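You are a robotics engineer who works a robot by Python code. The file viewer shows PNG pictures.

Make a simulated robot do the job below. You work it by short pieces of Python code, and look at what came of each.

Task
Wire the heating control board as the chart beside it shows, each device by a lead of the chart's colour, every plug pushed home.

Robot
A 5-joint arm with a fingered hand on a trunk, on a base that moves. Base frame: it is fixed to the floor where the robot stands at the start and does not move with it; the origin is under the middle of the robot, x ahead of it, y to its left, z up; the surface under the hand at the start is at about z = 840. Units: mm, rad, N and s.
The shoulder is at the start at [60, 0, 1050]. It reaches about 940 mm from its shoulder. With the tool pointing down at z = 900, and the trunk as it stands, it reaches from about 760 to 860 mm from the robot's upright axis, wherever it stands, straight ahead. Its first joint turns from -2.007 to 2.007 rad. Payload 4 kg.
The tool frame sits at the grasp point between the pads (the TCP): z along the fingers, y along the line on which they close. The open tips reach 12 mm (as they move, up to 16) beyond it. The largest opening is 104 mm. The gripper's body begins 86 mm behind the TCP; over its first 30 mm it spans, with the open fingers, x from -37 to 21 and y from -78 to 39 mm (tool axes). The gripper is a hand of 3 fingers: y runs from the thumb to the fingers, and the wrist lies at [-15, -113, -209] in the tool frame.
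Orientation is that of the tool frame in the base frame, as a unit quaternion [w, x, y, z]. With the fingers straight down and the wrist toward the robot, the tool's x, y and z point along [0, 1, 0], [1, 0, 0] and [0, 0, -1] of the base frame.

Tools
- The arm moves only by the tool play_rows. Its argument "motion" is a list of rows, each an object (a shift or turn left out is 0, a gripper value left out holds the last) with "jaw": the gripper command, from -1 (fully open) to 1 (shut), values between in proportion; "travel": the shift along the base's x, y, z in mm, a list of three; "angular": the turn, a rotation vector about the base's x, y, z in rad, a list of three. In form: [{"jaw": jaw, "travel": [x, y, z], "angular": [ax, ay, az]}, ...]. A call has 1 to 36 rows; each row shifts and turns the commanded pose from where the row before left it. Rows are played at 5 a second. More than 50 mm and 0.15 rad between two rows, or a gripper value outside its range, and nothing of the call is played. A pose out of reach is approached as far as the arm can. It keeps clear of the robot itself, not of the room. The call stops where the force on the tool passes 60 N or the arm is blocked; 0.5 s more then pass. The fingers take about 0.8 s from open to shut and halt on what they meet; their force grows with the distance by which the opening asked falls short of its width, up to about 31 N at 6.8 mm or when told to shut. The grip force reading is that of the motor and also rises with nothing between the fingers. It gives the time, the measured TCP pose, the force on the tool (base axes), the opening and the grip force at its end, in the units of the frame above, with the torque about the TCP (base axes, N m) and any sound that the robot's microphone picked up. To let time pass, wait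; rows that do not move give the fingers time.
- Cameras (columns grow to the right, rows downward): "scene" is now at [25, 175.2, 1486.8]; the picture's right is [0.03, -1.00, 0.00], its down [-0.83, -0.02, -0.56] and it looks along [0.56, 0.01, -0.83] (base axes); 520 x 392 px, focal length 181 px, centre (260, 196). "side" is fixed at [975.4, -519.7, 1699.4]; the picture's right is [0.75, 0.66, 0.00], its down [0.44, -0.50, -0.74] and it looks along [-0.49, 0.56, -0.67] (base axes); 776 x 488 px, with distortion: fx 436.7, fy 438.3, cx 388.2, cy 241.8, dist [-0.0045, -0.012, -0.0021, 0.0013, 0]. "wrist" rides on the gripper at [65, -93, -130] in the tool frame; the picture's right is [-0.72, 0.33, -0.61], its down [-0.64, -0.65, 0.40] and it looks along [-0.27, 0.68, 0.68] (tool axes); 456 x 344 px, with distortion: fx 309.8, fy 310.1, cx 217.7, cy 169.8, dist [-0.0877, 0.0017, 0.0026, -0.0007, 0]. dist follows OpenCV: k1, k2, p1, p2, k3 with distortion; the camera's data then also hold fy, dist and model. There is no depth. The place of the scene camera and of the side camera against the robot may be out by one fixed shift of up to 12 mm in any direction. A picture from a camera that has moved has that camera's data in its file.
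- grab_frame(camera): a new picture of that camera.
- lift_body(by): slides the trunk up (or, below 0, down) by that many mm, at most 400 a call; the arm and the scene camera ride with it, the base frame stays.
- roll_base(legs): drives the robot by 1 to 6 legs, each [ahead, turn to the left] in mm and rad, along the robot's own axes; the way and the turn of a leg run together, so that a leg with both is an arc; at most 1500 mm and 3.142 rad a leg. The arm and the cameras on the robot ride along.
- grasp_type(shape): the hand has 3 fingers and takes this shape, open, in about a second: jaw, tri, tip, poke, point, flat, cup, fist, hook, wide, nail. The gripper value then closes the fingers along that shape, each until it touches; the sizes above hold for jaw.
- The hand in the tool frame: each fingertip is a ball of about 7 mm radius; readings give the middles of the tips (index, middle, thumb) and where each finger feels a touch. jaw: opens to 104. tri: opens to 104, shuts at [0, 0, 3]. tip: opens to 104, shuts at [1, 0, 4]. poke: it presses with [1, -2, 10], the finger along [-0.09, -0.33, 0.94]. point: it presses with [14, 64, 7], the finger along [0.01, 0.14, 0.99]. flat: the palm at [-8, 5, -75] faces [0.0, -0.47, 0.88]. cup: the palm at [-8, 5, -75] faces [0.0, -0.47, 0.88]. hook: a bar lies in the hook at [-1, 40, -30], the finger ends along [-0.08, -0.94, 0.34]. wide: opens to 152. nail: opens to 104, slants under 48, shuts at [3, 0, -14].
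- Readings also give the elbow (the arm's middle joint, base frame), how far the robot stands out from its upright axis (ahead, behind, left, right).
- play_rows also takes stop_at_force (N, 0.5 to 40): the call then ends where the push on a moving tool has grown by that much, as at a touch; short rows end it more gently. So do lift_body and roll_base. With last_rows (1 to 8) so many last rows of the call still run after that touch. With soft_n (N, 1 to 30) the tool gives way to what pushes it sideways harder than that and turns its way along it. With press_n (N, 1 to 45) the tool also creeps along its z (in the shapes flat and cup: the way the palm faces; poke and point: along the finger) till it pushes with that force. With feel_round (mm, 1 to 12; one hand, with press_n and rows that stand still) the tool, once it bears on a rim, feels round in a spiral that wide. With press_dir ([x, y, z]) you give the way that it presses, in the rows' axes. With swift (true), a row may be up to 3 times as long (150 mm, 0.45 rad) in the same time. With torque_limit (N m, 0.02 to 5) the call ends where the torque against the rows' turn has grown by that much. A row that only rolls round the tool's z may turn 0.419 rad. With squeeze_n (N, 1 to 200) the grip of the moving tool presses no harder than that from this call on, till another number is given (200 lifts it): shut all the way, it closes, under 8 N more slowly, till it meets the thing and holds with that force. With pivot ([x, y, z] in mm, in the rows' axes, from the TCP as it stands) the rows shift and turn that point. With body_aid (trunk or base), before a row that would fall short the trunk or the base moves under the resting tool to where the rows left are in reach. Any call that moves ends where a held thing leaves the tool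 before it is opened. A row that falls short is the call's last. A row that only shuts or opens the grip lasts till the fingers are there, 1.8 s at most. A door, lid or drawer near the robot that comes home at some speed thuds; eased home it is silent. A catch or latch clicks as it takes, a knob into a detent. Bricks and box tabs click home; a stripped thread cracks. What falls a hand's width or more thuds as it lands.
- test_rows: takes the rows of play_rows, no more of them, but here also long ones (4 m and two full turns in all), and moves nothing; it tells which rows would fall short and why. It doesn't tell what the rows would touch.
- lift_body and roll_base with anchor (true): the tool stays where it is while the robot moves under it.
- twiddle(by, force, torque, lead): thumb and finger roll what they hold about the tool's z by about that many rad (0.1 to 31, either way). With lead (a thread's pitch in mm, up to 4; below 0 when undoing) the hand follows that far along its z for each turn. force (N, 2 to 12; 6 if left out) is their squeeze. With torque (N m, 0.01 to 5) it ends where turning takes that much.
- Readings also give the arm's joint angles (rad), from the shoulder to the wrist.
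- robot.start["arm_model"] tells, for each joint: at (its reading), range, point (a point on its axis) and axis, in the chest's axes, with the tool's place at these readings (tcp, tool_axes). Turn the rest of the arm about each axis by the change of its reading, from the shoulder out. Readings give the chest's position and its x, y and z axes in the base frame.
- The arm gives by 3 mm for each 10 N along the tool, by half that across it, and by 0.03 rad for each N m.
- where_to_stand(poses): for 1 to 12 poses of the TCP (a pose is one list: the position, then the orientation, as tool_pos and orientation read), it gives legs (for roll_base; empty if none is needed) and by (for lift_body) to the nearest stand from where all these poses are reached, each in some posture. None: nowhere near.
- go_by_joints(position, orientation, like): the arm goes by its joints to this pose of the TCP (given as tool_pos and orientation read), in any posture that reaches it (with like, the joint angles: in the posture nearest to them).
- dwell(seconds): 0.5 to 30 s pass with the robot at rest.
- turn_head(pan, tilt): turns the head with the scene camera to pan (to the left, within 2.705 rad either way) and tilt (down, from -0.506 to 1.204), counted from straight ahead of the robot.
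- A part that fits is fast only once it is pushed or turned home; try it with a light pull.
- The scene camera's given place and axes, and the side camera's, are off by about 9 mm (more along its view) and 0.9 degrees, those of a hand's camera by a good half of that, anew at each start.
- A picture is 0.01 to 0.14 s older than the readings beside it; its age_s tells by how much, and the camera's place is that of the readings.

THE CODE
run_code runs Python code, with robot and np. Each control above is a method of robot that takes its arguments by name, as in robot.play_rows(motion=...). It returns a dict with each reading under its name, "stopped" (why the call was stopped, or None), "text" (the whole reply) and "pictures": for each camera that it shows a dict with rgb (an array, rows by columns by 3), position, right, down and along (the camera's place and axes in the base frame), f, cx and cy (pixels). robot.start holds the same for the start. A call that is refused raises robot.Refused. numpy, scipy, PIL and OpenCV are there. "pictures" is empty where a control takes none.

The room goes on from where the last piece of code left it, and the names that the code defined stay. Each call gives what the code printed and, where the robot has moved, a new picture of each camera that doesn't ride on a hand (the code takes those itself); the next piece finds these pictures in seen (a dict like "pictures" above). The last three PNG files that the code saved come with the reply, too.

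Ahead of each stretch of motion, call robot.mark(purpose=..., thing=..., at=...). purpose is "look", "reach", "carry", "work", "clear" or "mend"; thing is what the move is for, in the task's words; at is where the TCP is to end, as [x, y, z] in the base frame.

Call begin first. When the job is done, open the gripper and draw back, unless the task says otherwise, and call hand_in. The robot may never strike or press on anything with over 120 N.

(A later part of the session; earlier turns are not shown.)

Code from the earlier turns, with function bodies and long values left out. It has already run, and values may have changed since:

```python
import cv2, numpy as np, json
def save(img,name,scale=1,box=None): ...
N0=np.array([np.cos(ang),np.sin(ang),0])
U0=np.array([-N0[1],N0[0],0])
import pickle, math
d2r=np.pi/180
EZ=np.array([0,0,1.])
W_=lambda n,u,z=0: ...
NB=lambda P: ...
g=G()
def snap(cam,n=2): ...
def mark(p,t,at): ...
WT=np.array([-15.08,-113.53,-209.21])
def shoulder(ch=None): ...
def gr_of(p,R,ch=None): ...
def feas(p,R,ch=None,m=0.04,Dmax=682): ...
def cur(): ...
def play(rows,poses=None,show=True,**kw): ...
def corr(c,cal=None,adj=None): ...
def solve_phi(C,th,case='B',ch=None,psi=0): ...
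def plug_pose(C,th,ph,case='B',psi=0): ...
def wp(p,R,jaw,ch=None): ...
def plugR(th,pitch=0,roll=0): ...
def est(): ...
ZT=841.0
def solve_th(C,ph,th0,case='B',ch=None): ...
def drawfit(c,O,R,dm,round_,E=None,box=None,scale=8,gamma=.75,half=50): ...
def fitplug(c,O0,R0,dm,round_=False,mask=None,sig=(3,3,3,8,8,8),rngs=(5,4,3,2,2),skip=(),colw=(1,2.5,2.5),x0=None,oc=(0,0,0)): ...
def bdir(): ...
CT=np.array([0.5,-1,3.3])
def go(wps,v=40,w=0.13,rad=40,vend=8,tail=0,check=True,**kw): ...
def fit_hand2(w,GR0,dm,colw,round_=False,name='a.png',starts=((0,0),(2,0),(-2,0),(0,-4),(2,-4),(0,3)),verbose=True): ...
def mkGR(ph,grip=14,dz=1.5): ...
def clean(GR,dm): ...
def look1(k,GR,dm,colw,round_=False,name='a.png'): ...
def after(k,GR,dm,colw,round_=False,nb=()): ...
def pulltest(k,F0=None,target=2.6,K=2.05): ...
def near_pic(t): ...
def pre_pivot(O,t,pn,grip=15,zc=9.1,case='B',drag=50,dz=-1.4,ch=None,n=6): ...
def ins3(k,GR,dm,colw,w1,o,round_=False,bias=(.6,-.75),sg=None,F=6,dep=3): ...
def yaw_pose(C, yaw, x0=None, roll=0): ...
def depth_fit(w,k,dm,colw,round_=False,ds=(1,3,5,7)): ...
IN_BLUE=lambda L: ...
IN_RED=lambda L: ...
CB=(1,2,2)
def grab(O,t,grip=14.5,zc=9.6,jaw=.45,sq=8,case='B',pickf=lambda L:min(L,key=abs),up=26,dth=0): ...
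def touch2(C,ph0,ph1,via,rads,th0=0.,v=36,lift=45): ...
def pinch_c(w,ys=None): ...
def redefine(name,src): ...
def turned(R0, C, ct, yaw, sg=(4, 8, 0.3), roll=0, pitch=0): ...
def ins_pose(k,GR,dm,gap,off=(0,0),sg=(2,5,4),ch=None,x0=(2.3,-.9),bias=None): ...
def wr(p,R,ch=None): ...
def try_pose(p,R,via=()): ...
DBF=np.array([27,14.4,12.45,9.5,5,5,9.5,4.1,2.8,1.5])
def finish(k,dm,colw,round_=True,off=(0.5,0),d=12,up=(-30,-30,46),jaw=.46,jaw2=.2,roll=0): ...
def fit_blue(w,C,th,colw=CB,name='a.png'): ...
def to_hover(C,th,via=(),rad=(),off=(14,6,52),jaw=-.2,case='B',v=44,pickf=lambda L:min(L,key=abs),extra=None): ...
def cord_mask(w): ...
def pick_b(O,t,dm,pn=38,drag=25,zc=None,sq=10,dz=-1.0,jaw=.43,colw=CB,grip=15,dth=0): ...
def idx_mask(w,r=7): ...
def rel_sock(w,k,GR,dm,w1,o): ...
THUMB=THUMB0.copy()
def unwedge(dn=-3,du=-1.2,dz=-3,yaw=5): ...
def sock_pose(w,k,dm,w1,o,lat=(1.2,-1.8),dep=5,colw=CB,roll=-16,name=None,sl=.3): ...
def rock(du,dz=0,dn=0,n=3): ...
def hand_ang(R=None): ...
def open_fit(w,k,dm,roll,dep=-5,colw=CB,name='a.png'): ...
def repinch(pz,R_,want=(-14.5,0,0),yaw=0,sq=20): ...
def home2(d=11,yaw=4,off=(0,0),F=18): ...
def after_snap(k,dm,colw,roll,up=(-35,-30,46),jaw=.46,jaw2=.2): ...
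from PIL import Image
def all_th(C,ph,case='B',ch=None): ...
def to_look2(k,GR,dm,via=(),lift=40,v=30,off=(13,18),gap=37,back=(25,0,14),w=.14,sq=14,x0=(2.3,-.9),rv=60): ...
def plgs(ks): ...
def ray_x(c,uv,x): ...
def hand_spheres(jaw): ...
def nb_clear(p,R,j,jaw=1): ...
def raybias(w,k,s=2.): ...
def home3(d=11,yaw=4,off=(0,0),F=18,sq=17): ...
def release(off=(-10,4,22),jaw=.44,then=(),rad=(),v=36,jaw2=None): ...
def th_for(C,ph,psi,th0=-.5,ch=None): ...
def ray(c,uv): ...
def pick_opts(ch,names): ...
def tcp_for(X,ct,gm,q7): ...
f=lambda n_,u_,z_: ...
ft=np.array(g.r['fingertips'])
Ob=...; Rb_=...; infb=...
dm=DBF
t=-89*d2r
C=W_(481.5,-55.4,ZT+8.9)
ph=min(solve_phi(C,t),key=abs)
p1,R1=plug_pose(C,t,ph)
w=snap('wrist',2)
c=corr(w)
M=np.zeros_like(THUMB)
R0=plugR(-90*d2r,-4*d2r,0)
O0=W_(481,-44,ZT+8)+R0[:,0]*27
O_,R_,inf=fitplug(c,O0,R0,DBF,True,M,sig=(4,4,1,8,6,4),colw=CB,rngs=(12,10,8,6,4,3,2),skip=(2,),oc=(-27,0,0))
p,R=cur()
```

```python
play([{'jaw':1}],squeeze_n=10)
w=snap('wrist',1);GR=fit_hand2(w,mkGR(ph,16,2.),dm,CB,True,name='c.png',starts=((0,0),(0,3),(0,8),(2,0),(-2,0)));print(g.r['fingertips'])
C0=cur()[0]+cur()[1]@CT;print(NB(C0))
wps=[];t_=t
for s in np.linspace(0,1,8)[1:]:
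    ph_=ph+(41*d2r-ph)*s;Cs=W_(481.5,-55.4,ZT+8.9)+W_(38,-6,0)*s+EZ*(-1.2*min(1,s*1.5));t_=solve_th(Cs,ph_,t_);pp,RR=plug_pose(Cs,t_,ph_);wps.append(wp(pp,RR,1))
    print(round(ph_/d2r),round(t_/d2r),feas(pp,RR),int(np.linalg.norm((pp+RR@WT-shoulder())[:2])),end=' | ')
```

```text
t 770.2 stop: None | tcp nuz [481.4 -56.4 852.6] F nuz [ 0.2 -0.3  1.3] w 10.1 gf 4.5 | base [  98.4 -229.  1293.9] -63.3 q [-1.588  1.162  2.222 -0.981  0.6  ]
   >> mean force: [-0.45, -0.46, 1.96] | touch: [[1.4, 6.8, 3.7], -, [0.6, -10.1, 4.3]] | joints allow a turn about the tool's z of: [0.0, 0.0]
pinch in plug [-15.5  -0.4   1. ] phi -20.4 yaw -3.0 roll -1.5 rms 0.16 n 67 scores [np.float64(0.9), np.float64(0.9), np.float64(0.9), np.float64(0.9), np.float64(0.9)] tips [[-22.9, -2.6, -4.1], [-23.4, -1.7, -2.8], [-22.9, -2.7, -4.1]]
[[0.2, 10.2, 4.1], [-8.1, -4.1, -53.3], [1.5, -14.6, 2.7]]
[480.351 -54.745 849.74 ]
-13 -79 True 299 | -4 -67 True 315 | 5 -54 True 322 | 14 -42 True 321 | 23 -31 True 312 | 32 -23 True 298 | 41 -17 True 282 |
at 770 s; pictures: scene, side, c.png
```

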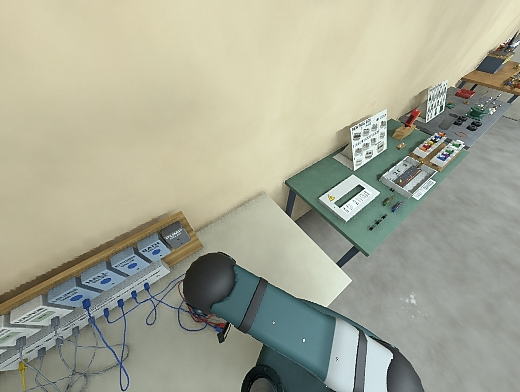

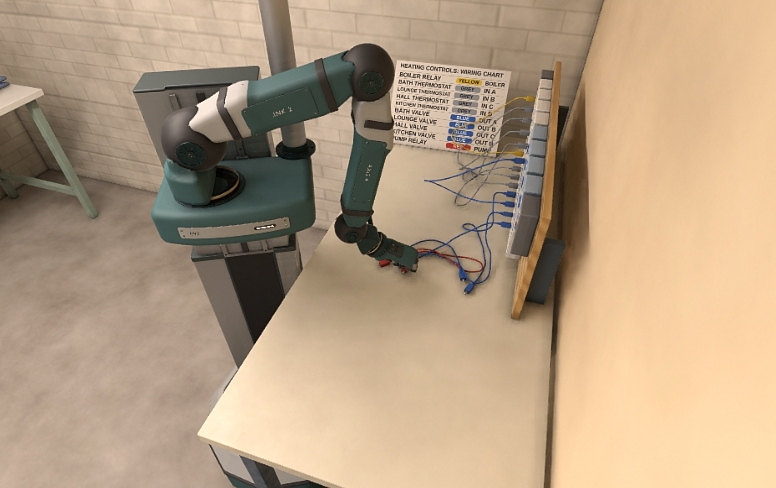

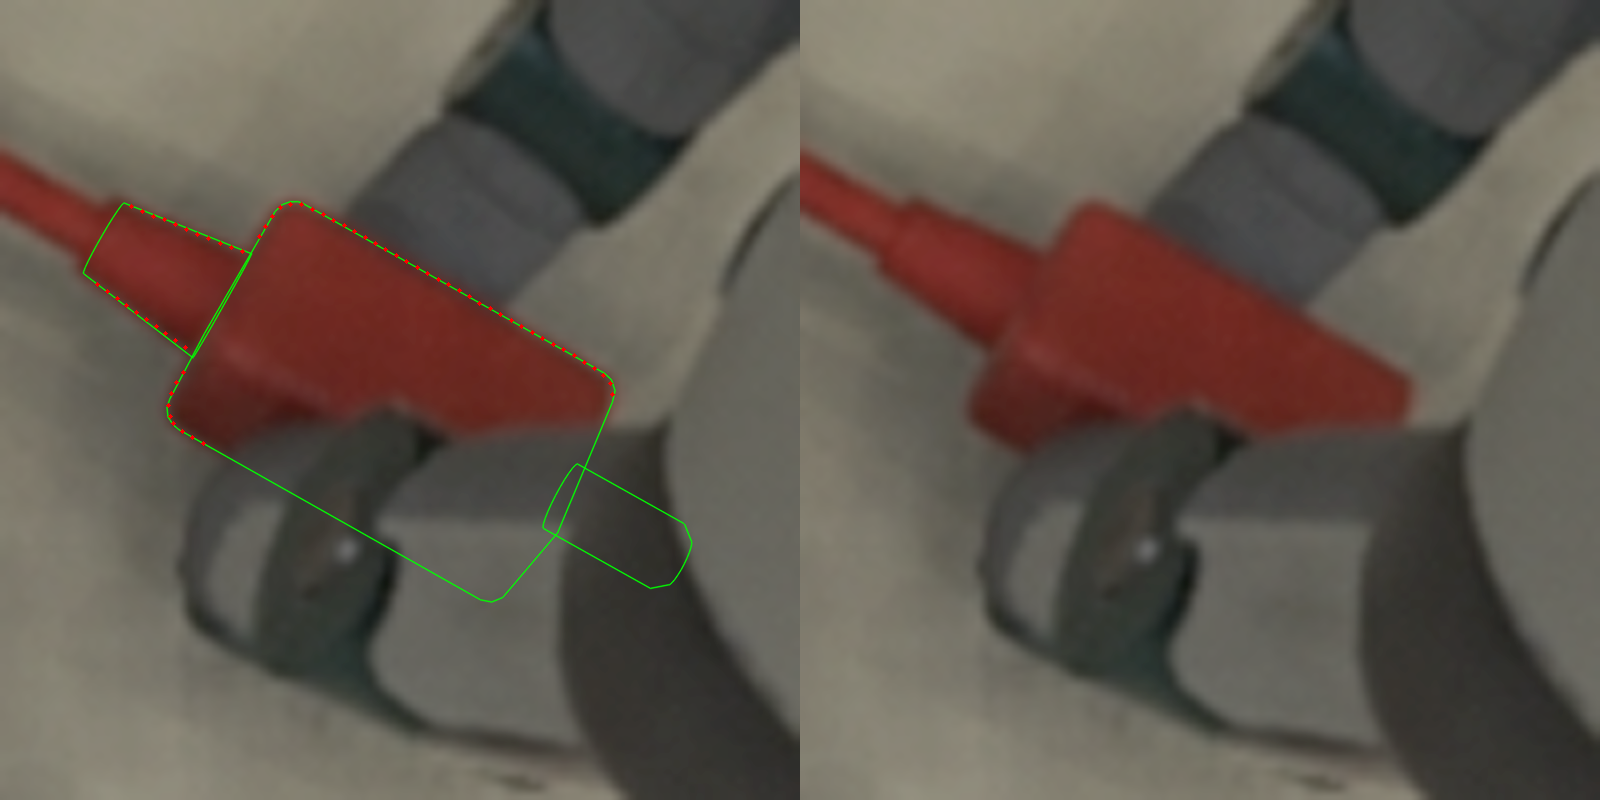

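```python
wps=[];t_=t
for s in np.linspace(0,1,8)[1:]:
    ph_=ph+(45*d2r-ph)*s;Cs=W_(481.5,-55.4,ZT+9.2)+W_(36,-8,0)*s+EZ*(-1.5*s);t_=solve_th(Cs,ph_,t_);pp,RR=plug_pose(Cs,t_,ph_);wps.append(wp(pp,RR,1))
mark('carry',g.thing,wps[-1][0]);go(wps,v=22,w=.135,vend=5,squeeze_n=10)
w=snap('wrist',1);GR=fit_hand2(w,mkGR(38*d2r,15.5,1),dm,CB,True,name='c.png',starts=((0,0),(0,4),(0,-4),(2,0),(0,-10)));print(g.r['fingertips']);save(w['rgb'],'b.png',2)
```

```text
t 773.5 stop: None | tcp nuz [514.7 -62.2 851.7] F nuz [ 0.5 -0.4  2.2] w 9.0 gf 5.0 | base [  98.2 -229.  1293.9] -63.3 q [-1.667  1.26   2.166 -1.257 -1.026]
   >> touch: [[2.0, 7.9, 3.2], -, [0.8, -8.0, 3.3]] | joints allow a turn about the tool's z of: [0.0, 0.0]
   err nuz [-1.1 -0.3  0.3] rot [ 0.07  0.03 -0.26]
pinch in plug [-15.5  -0.   -0.3] phi 36.2 yaw -3.0 roll -1.7 rms 0.18 n 48 scores [np.float64(0.6), np.float64(0.6), np.float64(0.59), np.float64(0.59), np.float64(0.58)] tips [[-18.8, -2.1, 17.4], [-18.5, -1.7, 17.6], [-18.2, -1.1, 17.8]]
[[2.5, 8.7, 2.7], [-8.2, -1.9, -58.9], [1.0, -10.9, 2.4]]
at 774 s; pictures: scene, side, c.png, b.png
```

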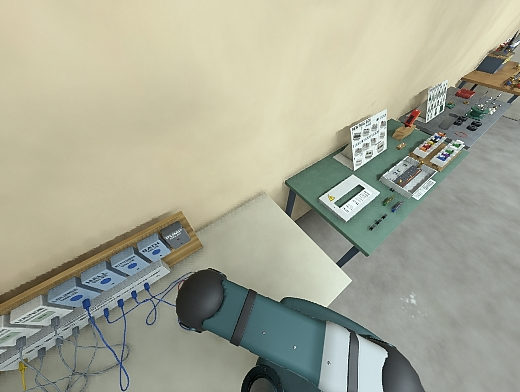

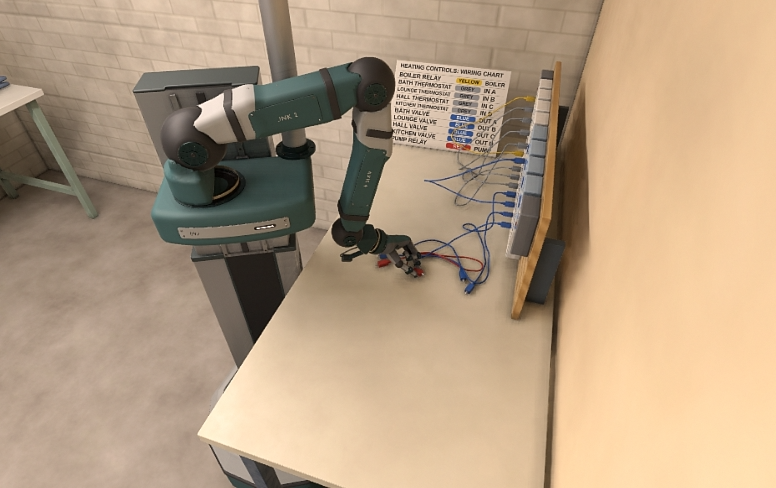

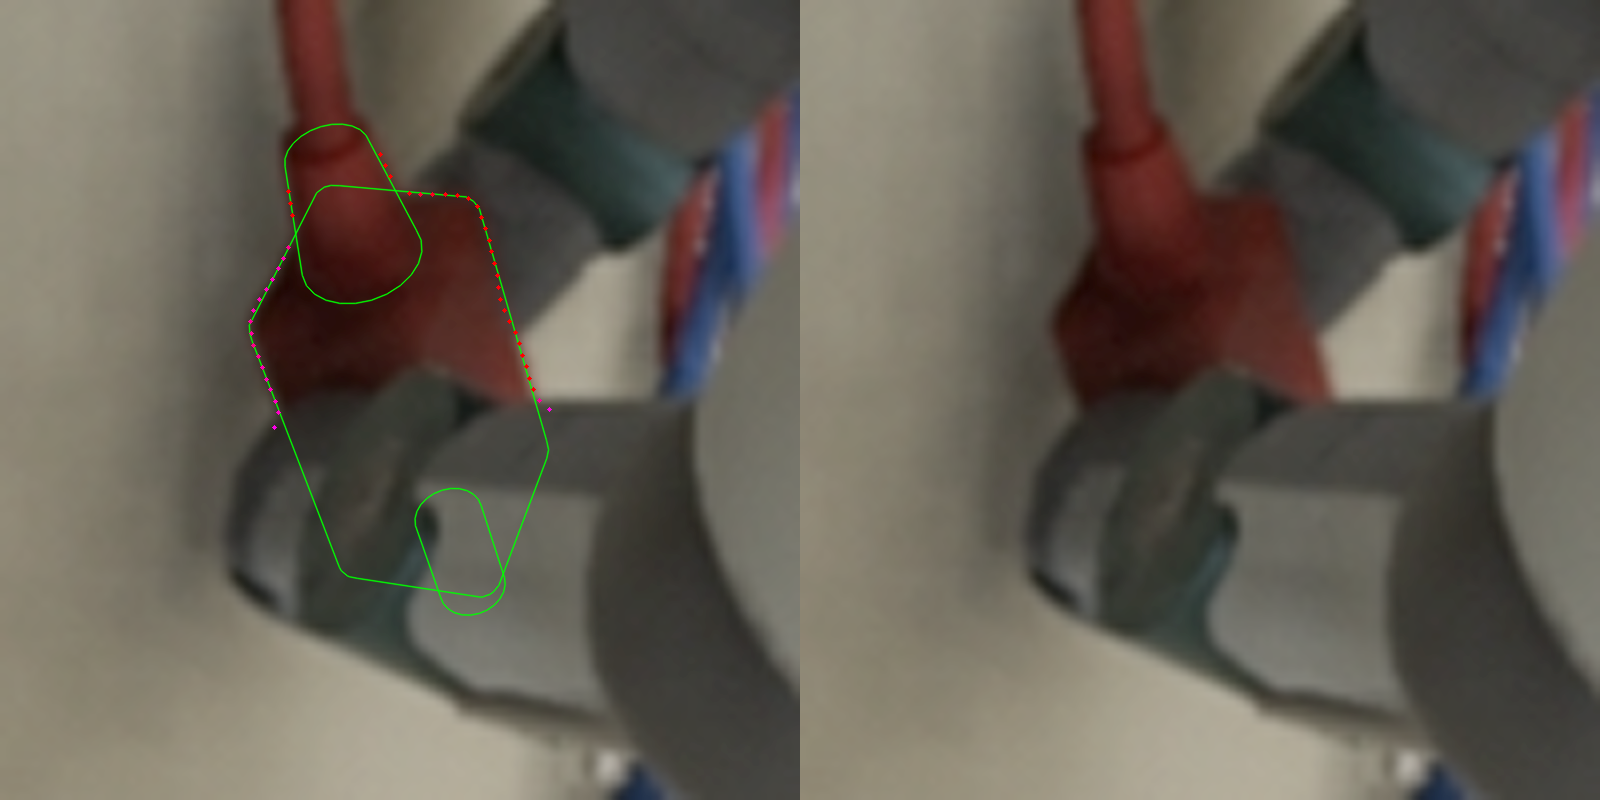

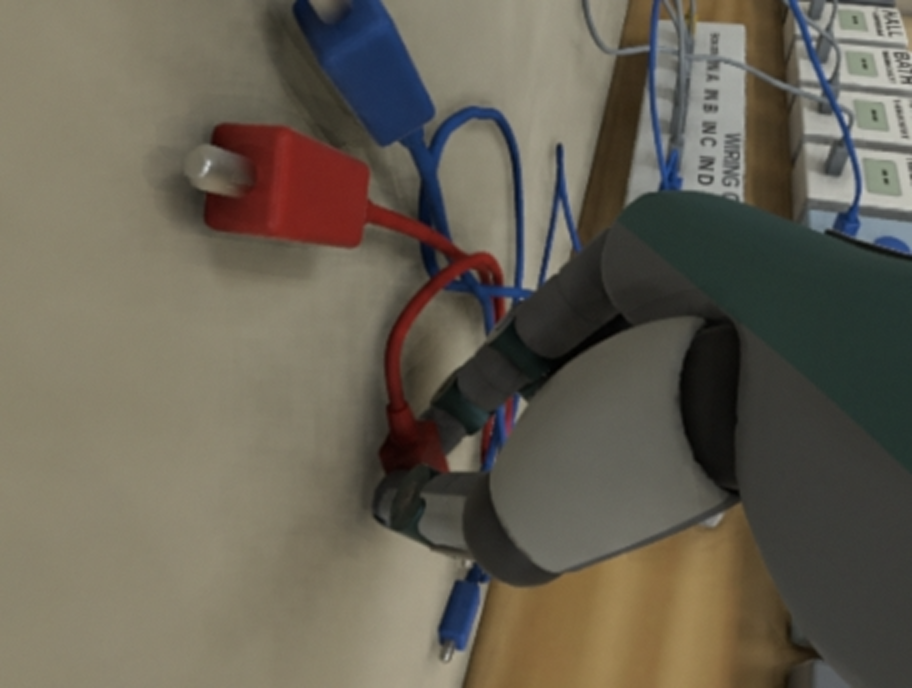

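```python
k='hPump';Gc=clean(GR,dm)
play([{'jaw':1}],squeeze_n=15)
to_look2(k,Gc,dm,lift=60,via=[(W_(600,10,945),.6)],v=24,off=(13,17),gap=38,sq=15)
w1,GR,o=look1(k,GR,dm,CB,True);g.w1=w1;print(o,raybias(w1,k));save(w1['rgb'],'b.png',2)
sd=snap('side',3);Image.fromarray(cv2.resize(sd['rgb'][190:310,360:530],None,fx=9,fy=9,interpolation=cv2.INTER_LANCZOS4)).save('c.png')
```

```text
t 778.6 stop: None | tcp nuz [514.8 -62.3 851.6] F nuz [-0.6  1.1  2.3] w 5.0 gf 7.4 | base [  98.3 -228.8 1294. ] -63.3 q [-1.667  1.26   2.166 -1.257 -1.026]
   >> mean force: [-0.16, 0.68, 1.6] | touch: [[1.2, 5.7, 4.1], -, [1.8, -11.2, 6.0]] | joints allow a turn about the tool's z of: [0.0, 0.0]
clear (53.3, 'hub', array([  0., -12.,   3.])) mis [-21.4   2.    3.5] (array([-1.745,  1.095,  1.48 , -0.061, -1.31 ]), 562.9991097366419)
t 781.9 stop: None | tcp nuz [672.6  86.9 932.4] F nuz [ 0.4  1.6 -0.8] w 6.0 gf 7.3 | base [  98.4 -228.8 1294. ] -63.3 q [-1.742  1.094  1.477 -0.051 -1.314]
   >> touch: [[0.7, 3.9, 3.8], -, [1.7, -11.4, 3.0]] | joints allow a turn about the tool's z of: [0.0, 0.0]
   err nuz [-0.2 -0.4 -0.5] rot [-0.38  0.16  0.04]
pinch in plug [-16.4   0.2   0.5] phi 36.8 yaw 0.7 roll -1.3 rms 0.14 n 39 scores [np.float64(0.79), np.float64(0.79), np.float64(0.79)] tips [[-19.4, -2.3, 19.2], [-19.5, -2.5, 19.1], [-19.6, -2.5, 19.2]]
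    hPump du 0.3 dz 2.0 area 36 size 6.8 x 6.8 True
  tip-model [-34.7  12.8  16.3] mis [-21.8   1.2   3.4]
[0.288 2.027] [ 0.574 -1.189]
at 784 s; pictures: scene, side, a.png, b.png, c.png
```

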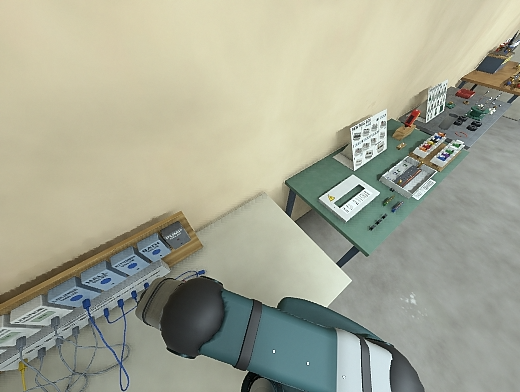

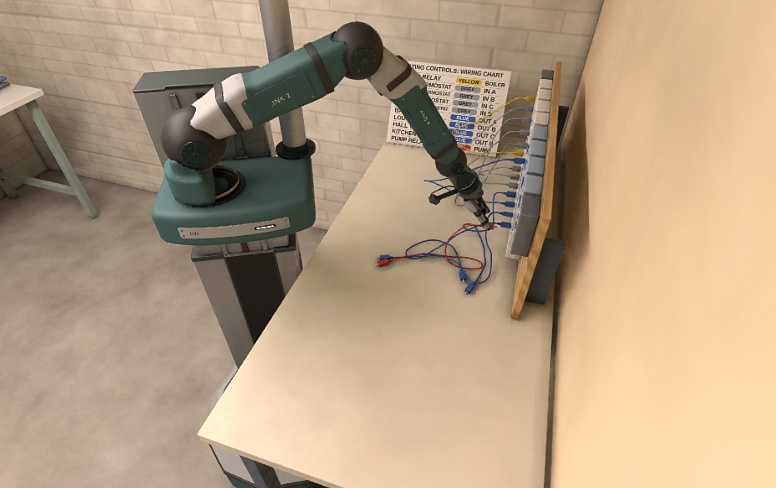

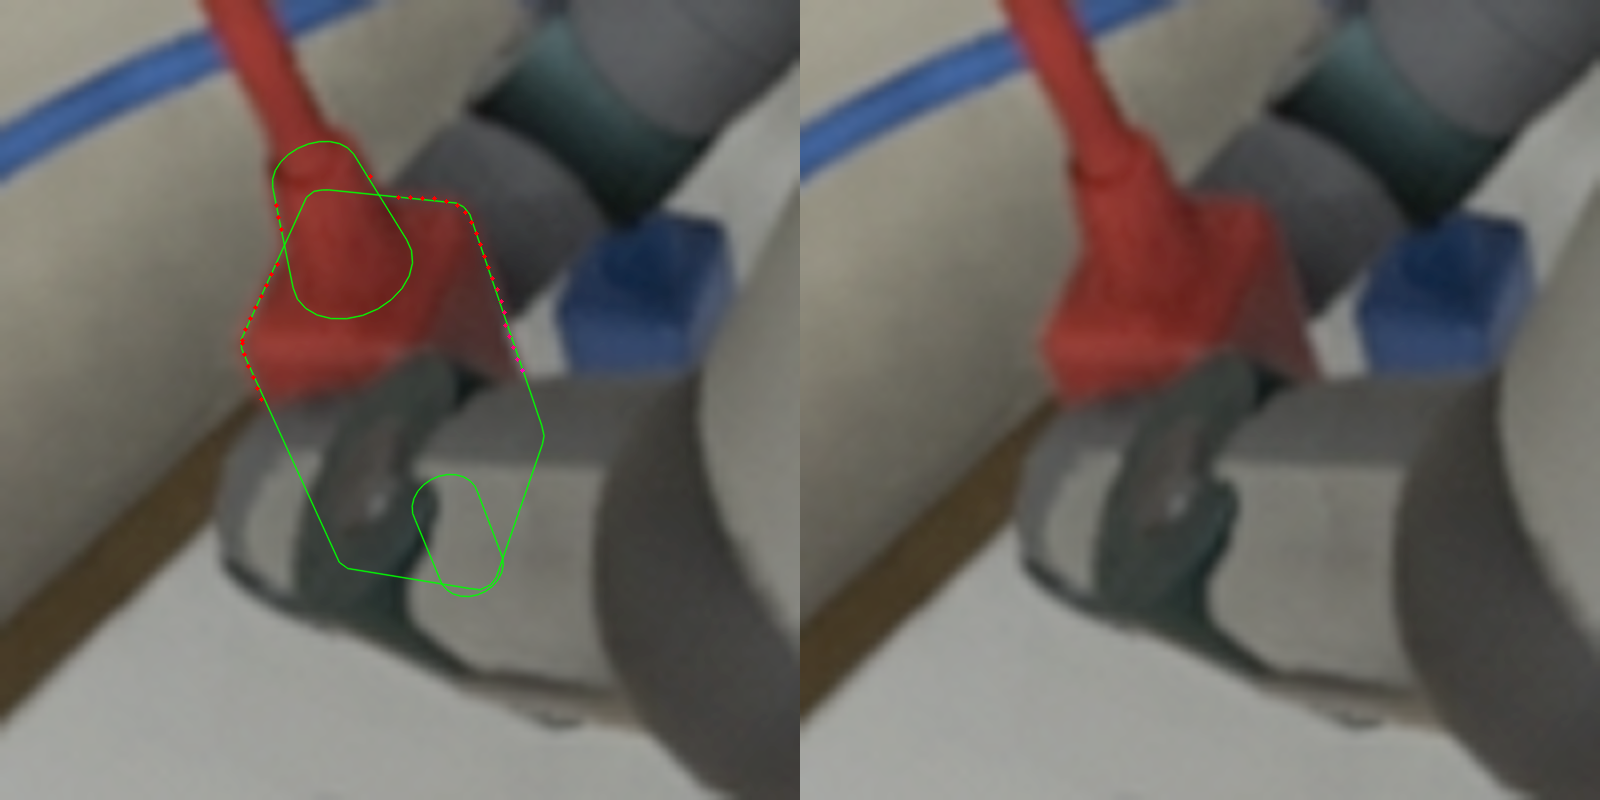

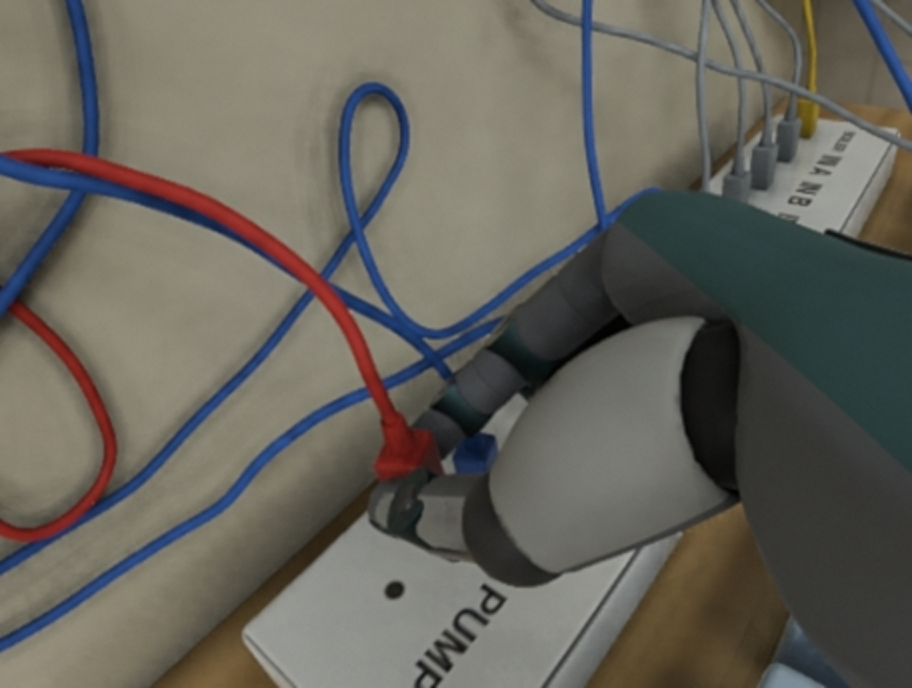

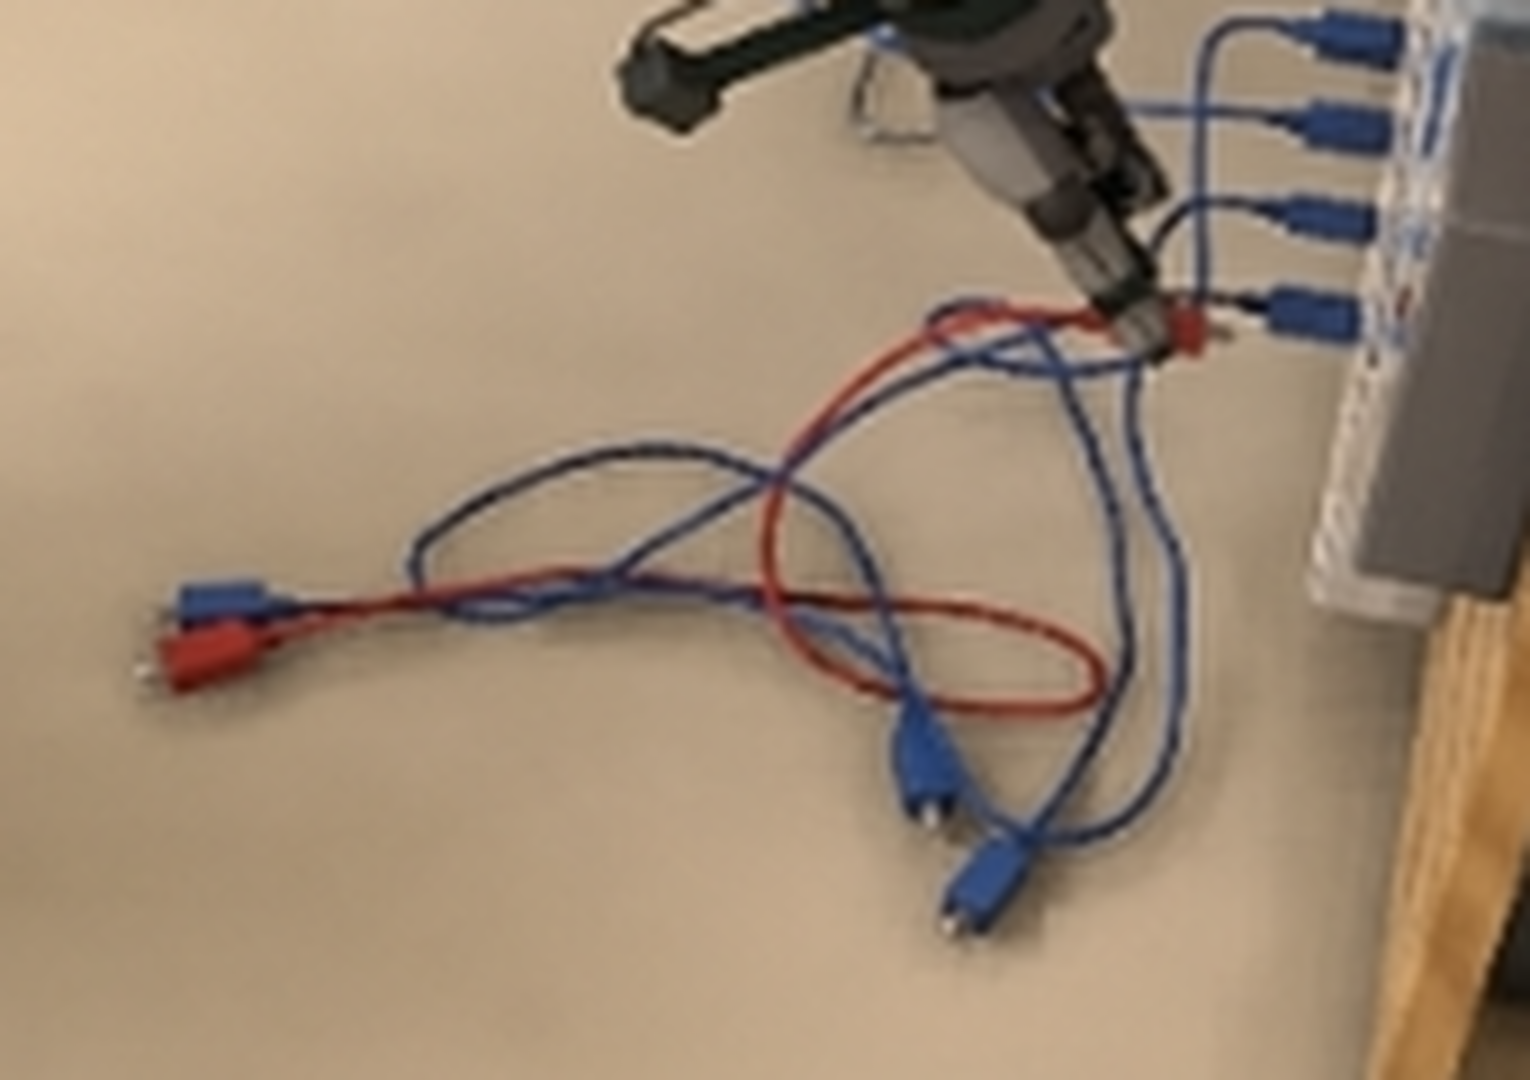

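```python
g.ab=(0,1,3.5)
pi_,Ri=ins_pose(k,clean(GR,dm),dm,-9,sg=(60,2,2));print(nb_clear(pi_,Ri,'hOutD'))
ok=ins3(k,GR,dm,CB,w1,o,True,bias=(.65,-1.3))
if ok:
    GR=after(k,g.GR,dm,CB,True);rel_sock(g.w,k,GR,dm,w1,o)
    save(g.w['rgb'],'c.png',2)
```

```text
(np.float64(4.0), array([-12.,  29., -28.]), 'dn 28 du -10 dz 17')
planned mis [-23.6   1.    3.5]
t 789.1 stop: None | tcp nuz [703.7  75.3 916.4] F nuz [-0.2 -0.9 -0.3] w 6.0 gf 6.6 | base [  98.4 -228.9 1294. ] -63.3 q [-1.703  1.173  1.351  0.012 -1.363]
   >> touch: [[0.2, 5.1, 4.1], -, [0.7, -9.2, 2.8]] | joints allow a turn about the tool's z of: [0.0, 0.0]
   err nuz [ 1.6 -0.1 -1.2] rot [-0.06 -0.2  -0.04]
pinch in plug [-17.3   0.2   1.5] phi 30.7 yaw 1.4 roll -2.1 rms 0.18 n 41 scores [np.float64(0.79), np.float64(0.79), np.float64(0.78)] tips [[-21.6, -1.4, 18.3], [-21.8, -1.6, 18.2], [-21.8, -1.4, 18.3]]
  align [  -0.75    0.      0.96 1819.5 ] True tip-model [-3.1  2.4  1.9] aim [0.2 0.7] need [-2.2 -1.1] mis [-23.5   7.3   4.7]
t 791.4 stop: stopped in row 7: the force on the tool changed by as much as was asked; the commanded pose now lies on the row's line, as far along as the tool got | tcp nuz [714.   74.4 918.1] F nuz [ 1.4  3.2 -0.5] w 7.5 gf 14.5 | base [  98.5 -228.5 1293.9] -63.3 q [-1.693  1.189  1.307  0.047 -1.361]
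   >> touch: [[0.5, 5.0, 4.3], -, [1.2, -10.8, 2.4]] | joints allow a turn about the tool's z of: [0.0, 0.0] | stopped in row 7: the force on the tool changed by as much as was asked; the commanded pose now lies on the row's line, as far along as the tool got
   err nuz [-8.1  1.4 -0.6] rot [-0.18  0.17  0.39]
  rise 2.9 tip-socket [6.  1.3 2.8]
pinch in plug [-17.9   0.    0.7] phi 33.1 yaw 1.3 roll -3.2 rms 0.20 n 40 scores [np.float64(0.75), np.float64(0.74), np.float64(0.74), np.float64(0.74)] tips [[-21.6, -1.4, 19.0], [-21.8, -1.6, 18.9], [-21.4, -1.3, 19.0]]
tip-socket [6.4 1.2 2.2] mis [-27.    4.3   4.8] cam [6.4 0.5 2.2] align [  -0.25   -0.25    0.94 1315.94] []
  depth 6.4 tip-sock [0.5 0.5] q 0.94
at 791 s; pictures: scene, side, a.png, b.png, c.png
```

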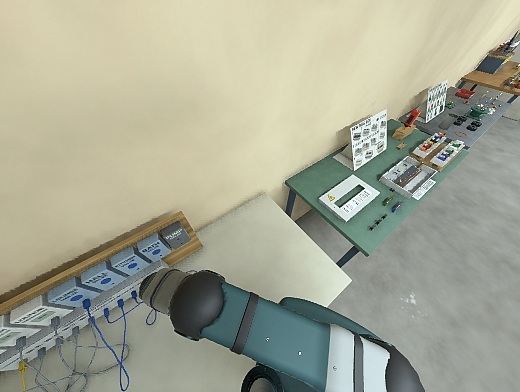

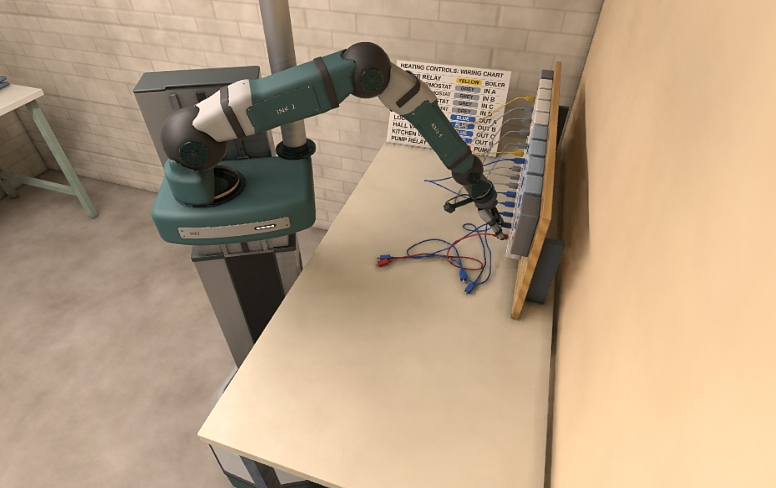

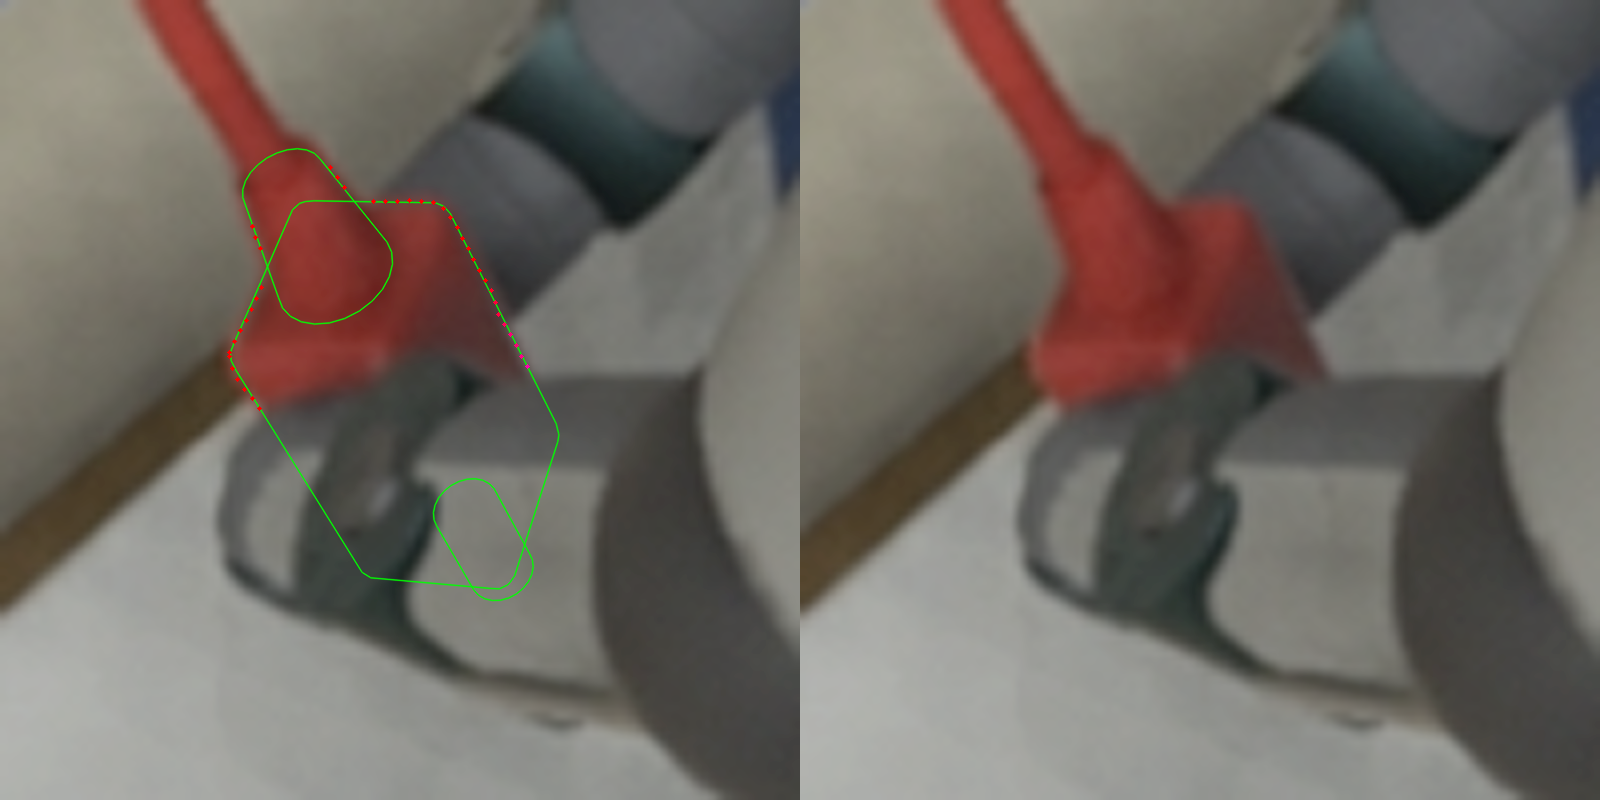

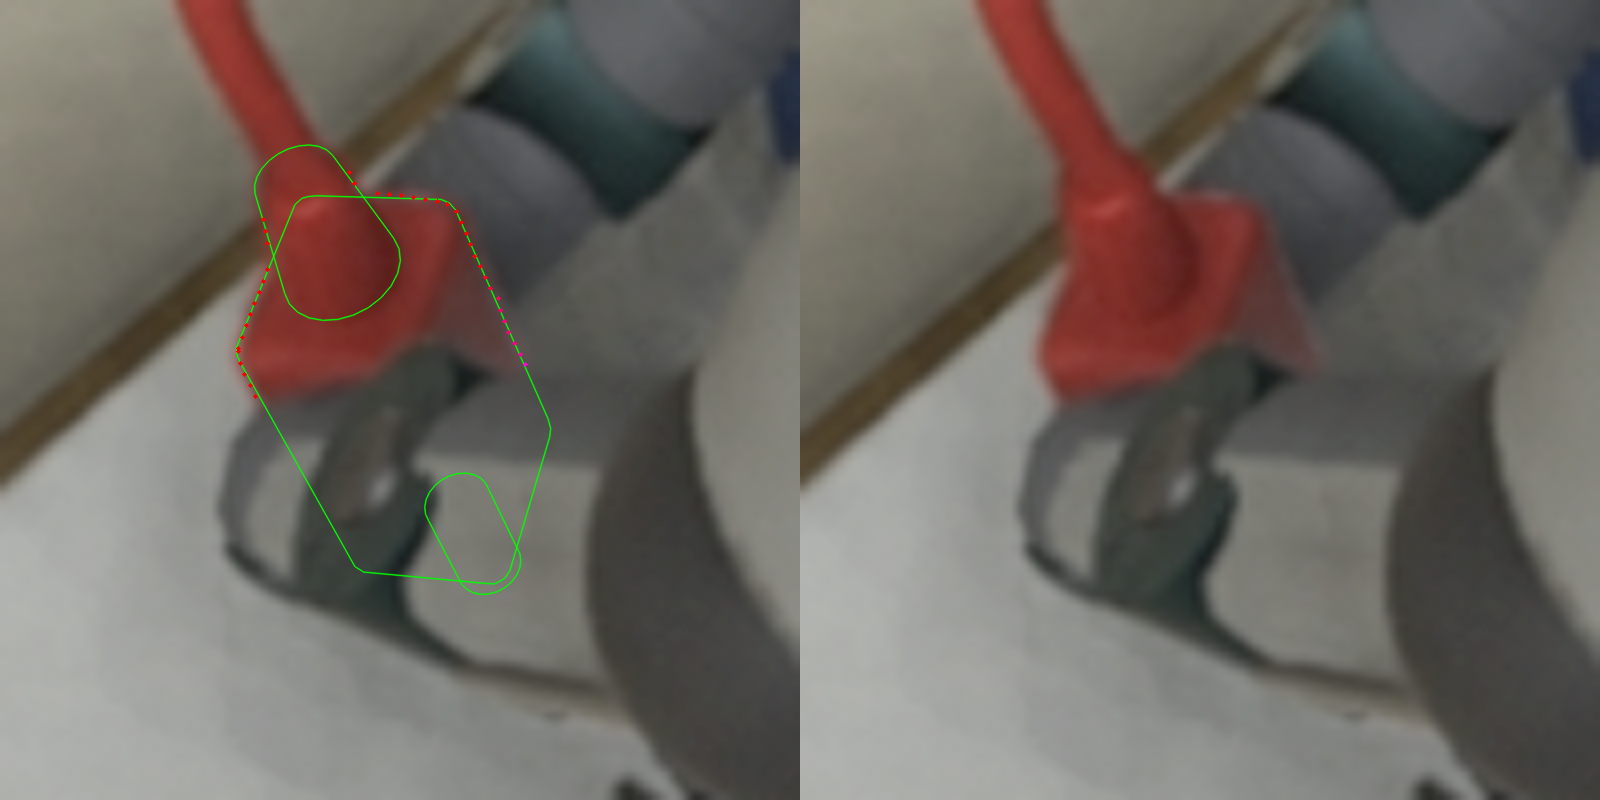

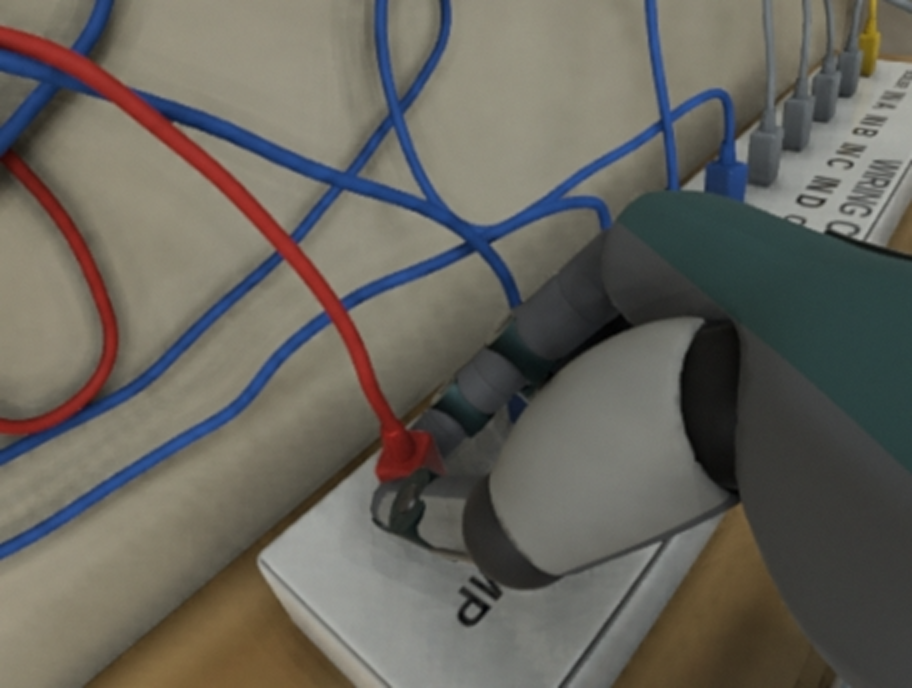

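```python
def home4(d=10,yaw=3,off=(0,0),off2=(0,1),F=17,sq=17):
    mark('work',g.thing,cur()[0]+bdir()*4)
    p,R=est();C=p+R@CT;p1,R1=turned(R,C+bdir()*2.5+U0*off[0]+EZ*off[1],CT,yaw);e=wp(p1,R1,1)
    r=go([e,(p1+bdir()*(d-2.5)+U0*off2[0]+EZ*off2[1],)+e[1:]],v=3,w=.035,vend=3,rad=.5,stop_at_force=F,squeeze_n=sq)
    print('   T',NB(np.array(r['torque'])),r['fingertips']);return 'snap' in r['text']
sn=home4(off=(1.5,1.8),off2=(0,.8))
GR2=after(k,GR,dm,CB,True);rel_sock(g.w,k,GR2,dm,w1,o)
if sn: pulltest(k,target=3.5,K=1.5)
```

```text
turn roll,pitch,yaw [-0.9  2.2  3. ]
t 792.7 stop: None | tcp nuz [717.4  74.8 919.7] F nuz [-12.9   2.4  -1.6] w 6.4 gf 16.8 | base [  96.9 -226.8 1292.6] -63.3 q [-1.693  1.19   1.311  0.021 -1.412]
   >> touch: [[2.5, 6.2, 4.1], -, [4.0, -9.6, 3.3]] | joints allow a turn about the tool's z of: [0.0, -0.349]
   err nuz [-6.4 -0.9 -0.9] rot [ 0.13  0.31 -0.27]
   T [-0.011  0.049 -0.03 ] [[2.8, 9.1, 4.7], [-7.8, -1.9, -57.8], [4.0, -10.7, 2.5]]
pinch in plug [-16.6   0.    0.5] phi 37.1 yaw -0.4 roll -0.4 rms 0.21 n 45 scores [np.float64(0.65), np.float64(0.65), np.float64(0.64), np.float64(0.18)] tips [[-17.2, -1.5, 19.8], [-17.1, -1.3, 19.9], [-17.0, -1.3, 19.8]]
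tip-socket [7.  1.1 1.8] mis [-25.    2.9   4.3] cam [8.8 1.7 0.2] align [  -0.5    -0.75    0.95 1381.31] []
  depth 8.8 tip-sock [ 1.9 -1.1] q 0.95
at 793 s; pictures: scene, side, b.png
```

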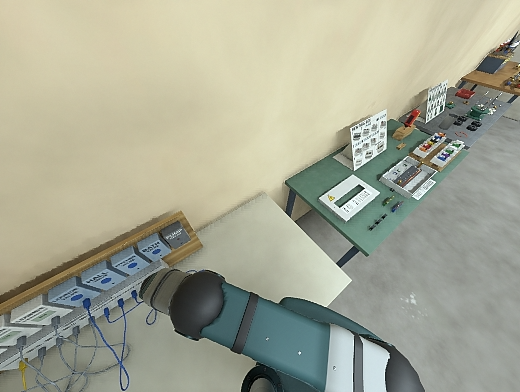

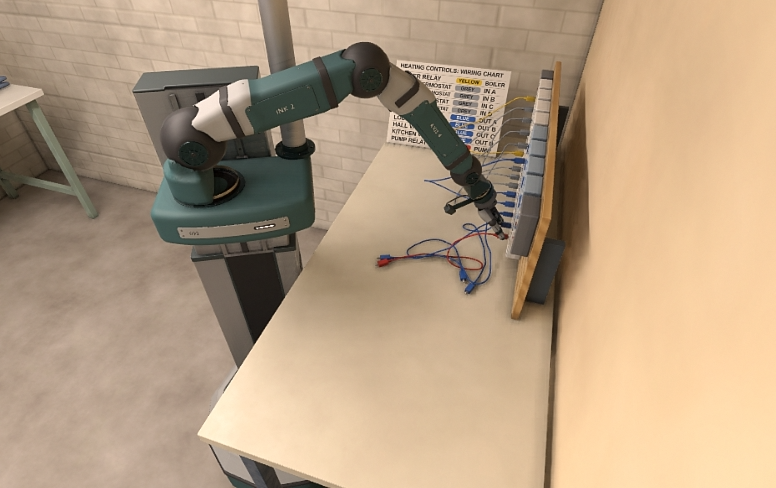

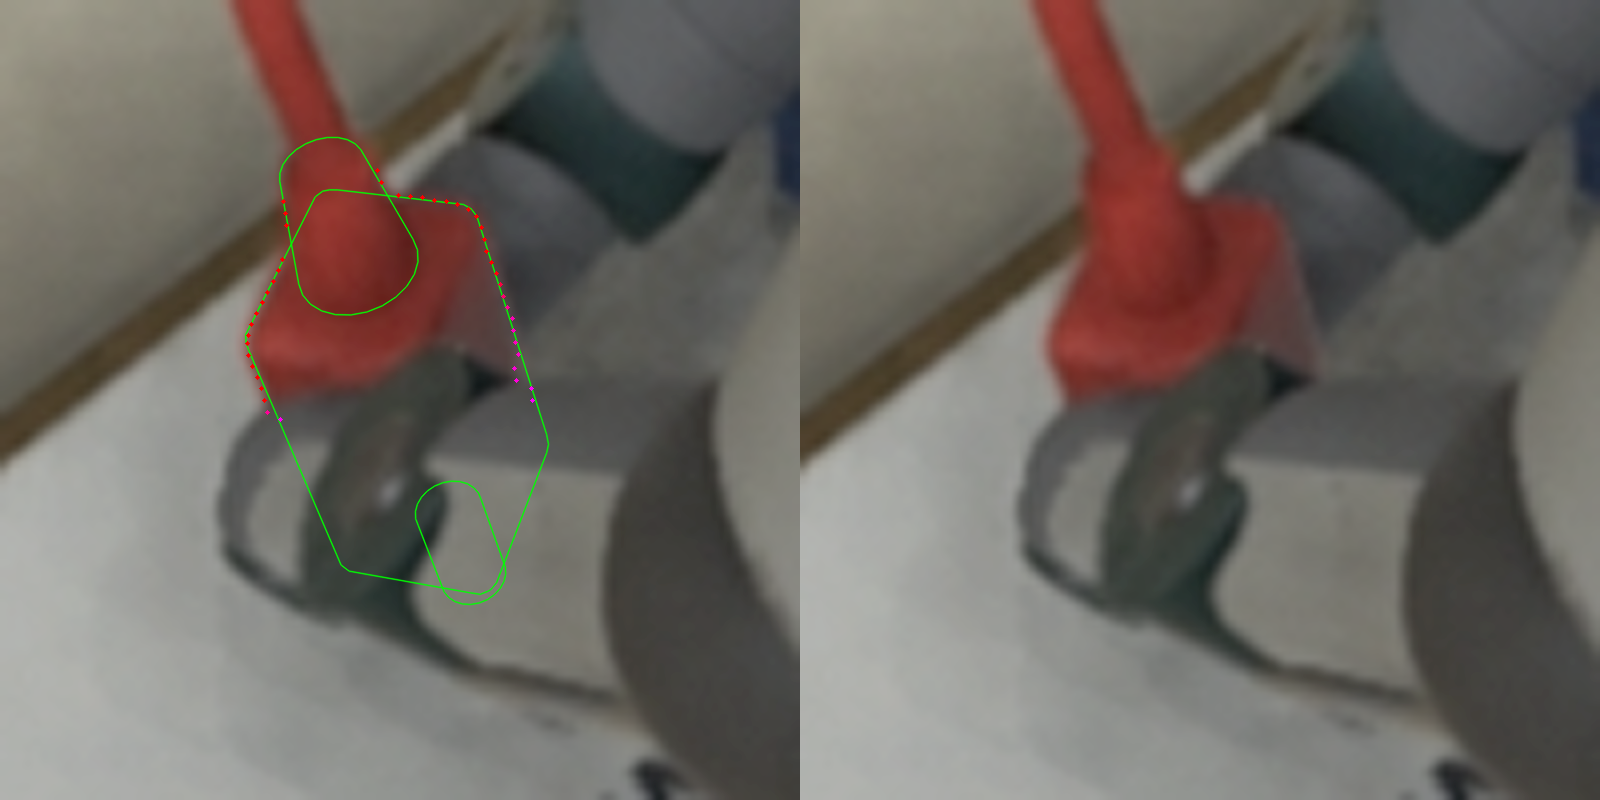

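```python
p,R=est();gm,q7,_=gr_of(p,R)
r=go([(p+U0*2.8+bdir()*.8,gm,q7,1)],v=1.6,vend=1.6,tail=1)
print(NB(np.array(r['torque'])),r['fingertips'])
GR2=after(k,GR2,dm,CB,True);rel_sock(g.w,k,GR2,dm,w1,o)
```

```text
t 793.5 stop: None | tcp nuz [721.3  77.2 919.5] F nuz [-8.2  0.3 -1.3] w 6.5 gf 17.3 | base [  97.6 -228.2 1293.6] -63.3 q [-1.693  1.197  1.292  0.03  -1.412]
   >> touch: [[2.5, 5.1, 4.4], -, [3.2, -10.0, 2.3]] | joints allow a turn about the tool's z of: [0.0, -0.349] | heard: snap
   err nuz [-0.1 -0.8 -0.7] rot [ 0.11 -0.01 -0.24]
[ 0.035  0.028 -0.07 ] [[2.8, 9.1, 4.7], [-7.8, -1.9, -57.8], [4.7, -10.8, 2.6]]
pinch in plug [-15.9   0.1   0.7] phi 42.4 yaw -0.5 roll 1.3 rms 0.14 n 42 scores [np.float64(0.71), np.float64(0.7), np.float64(0.7), np.float64(0.7)] tips [[-15.0, -1.8, 21.2], [-15.1, -1.9, 21.2], [-14.8, -1.7, 21.1]]
tip-socket [10.2  2.1 -0.5] mis [-23.4  -2.1   3. ] cam [10.9  1.5 -0. ] align [  -0.5     0.      0.94 1379.88] []
  depth 10.9 tip-sock [ 1.8 -2.1] q 0.94
at 794 s; pictures: scene, side, b.png
```

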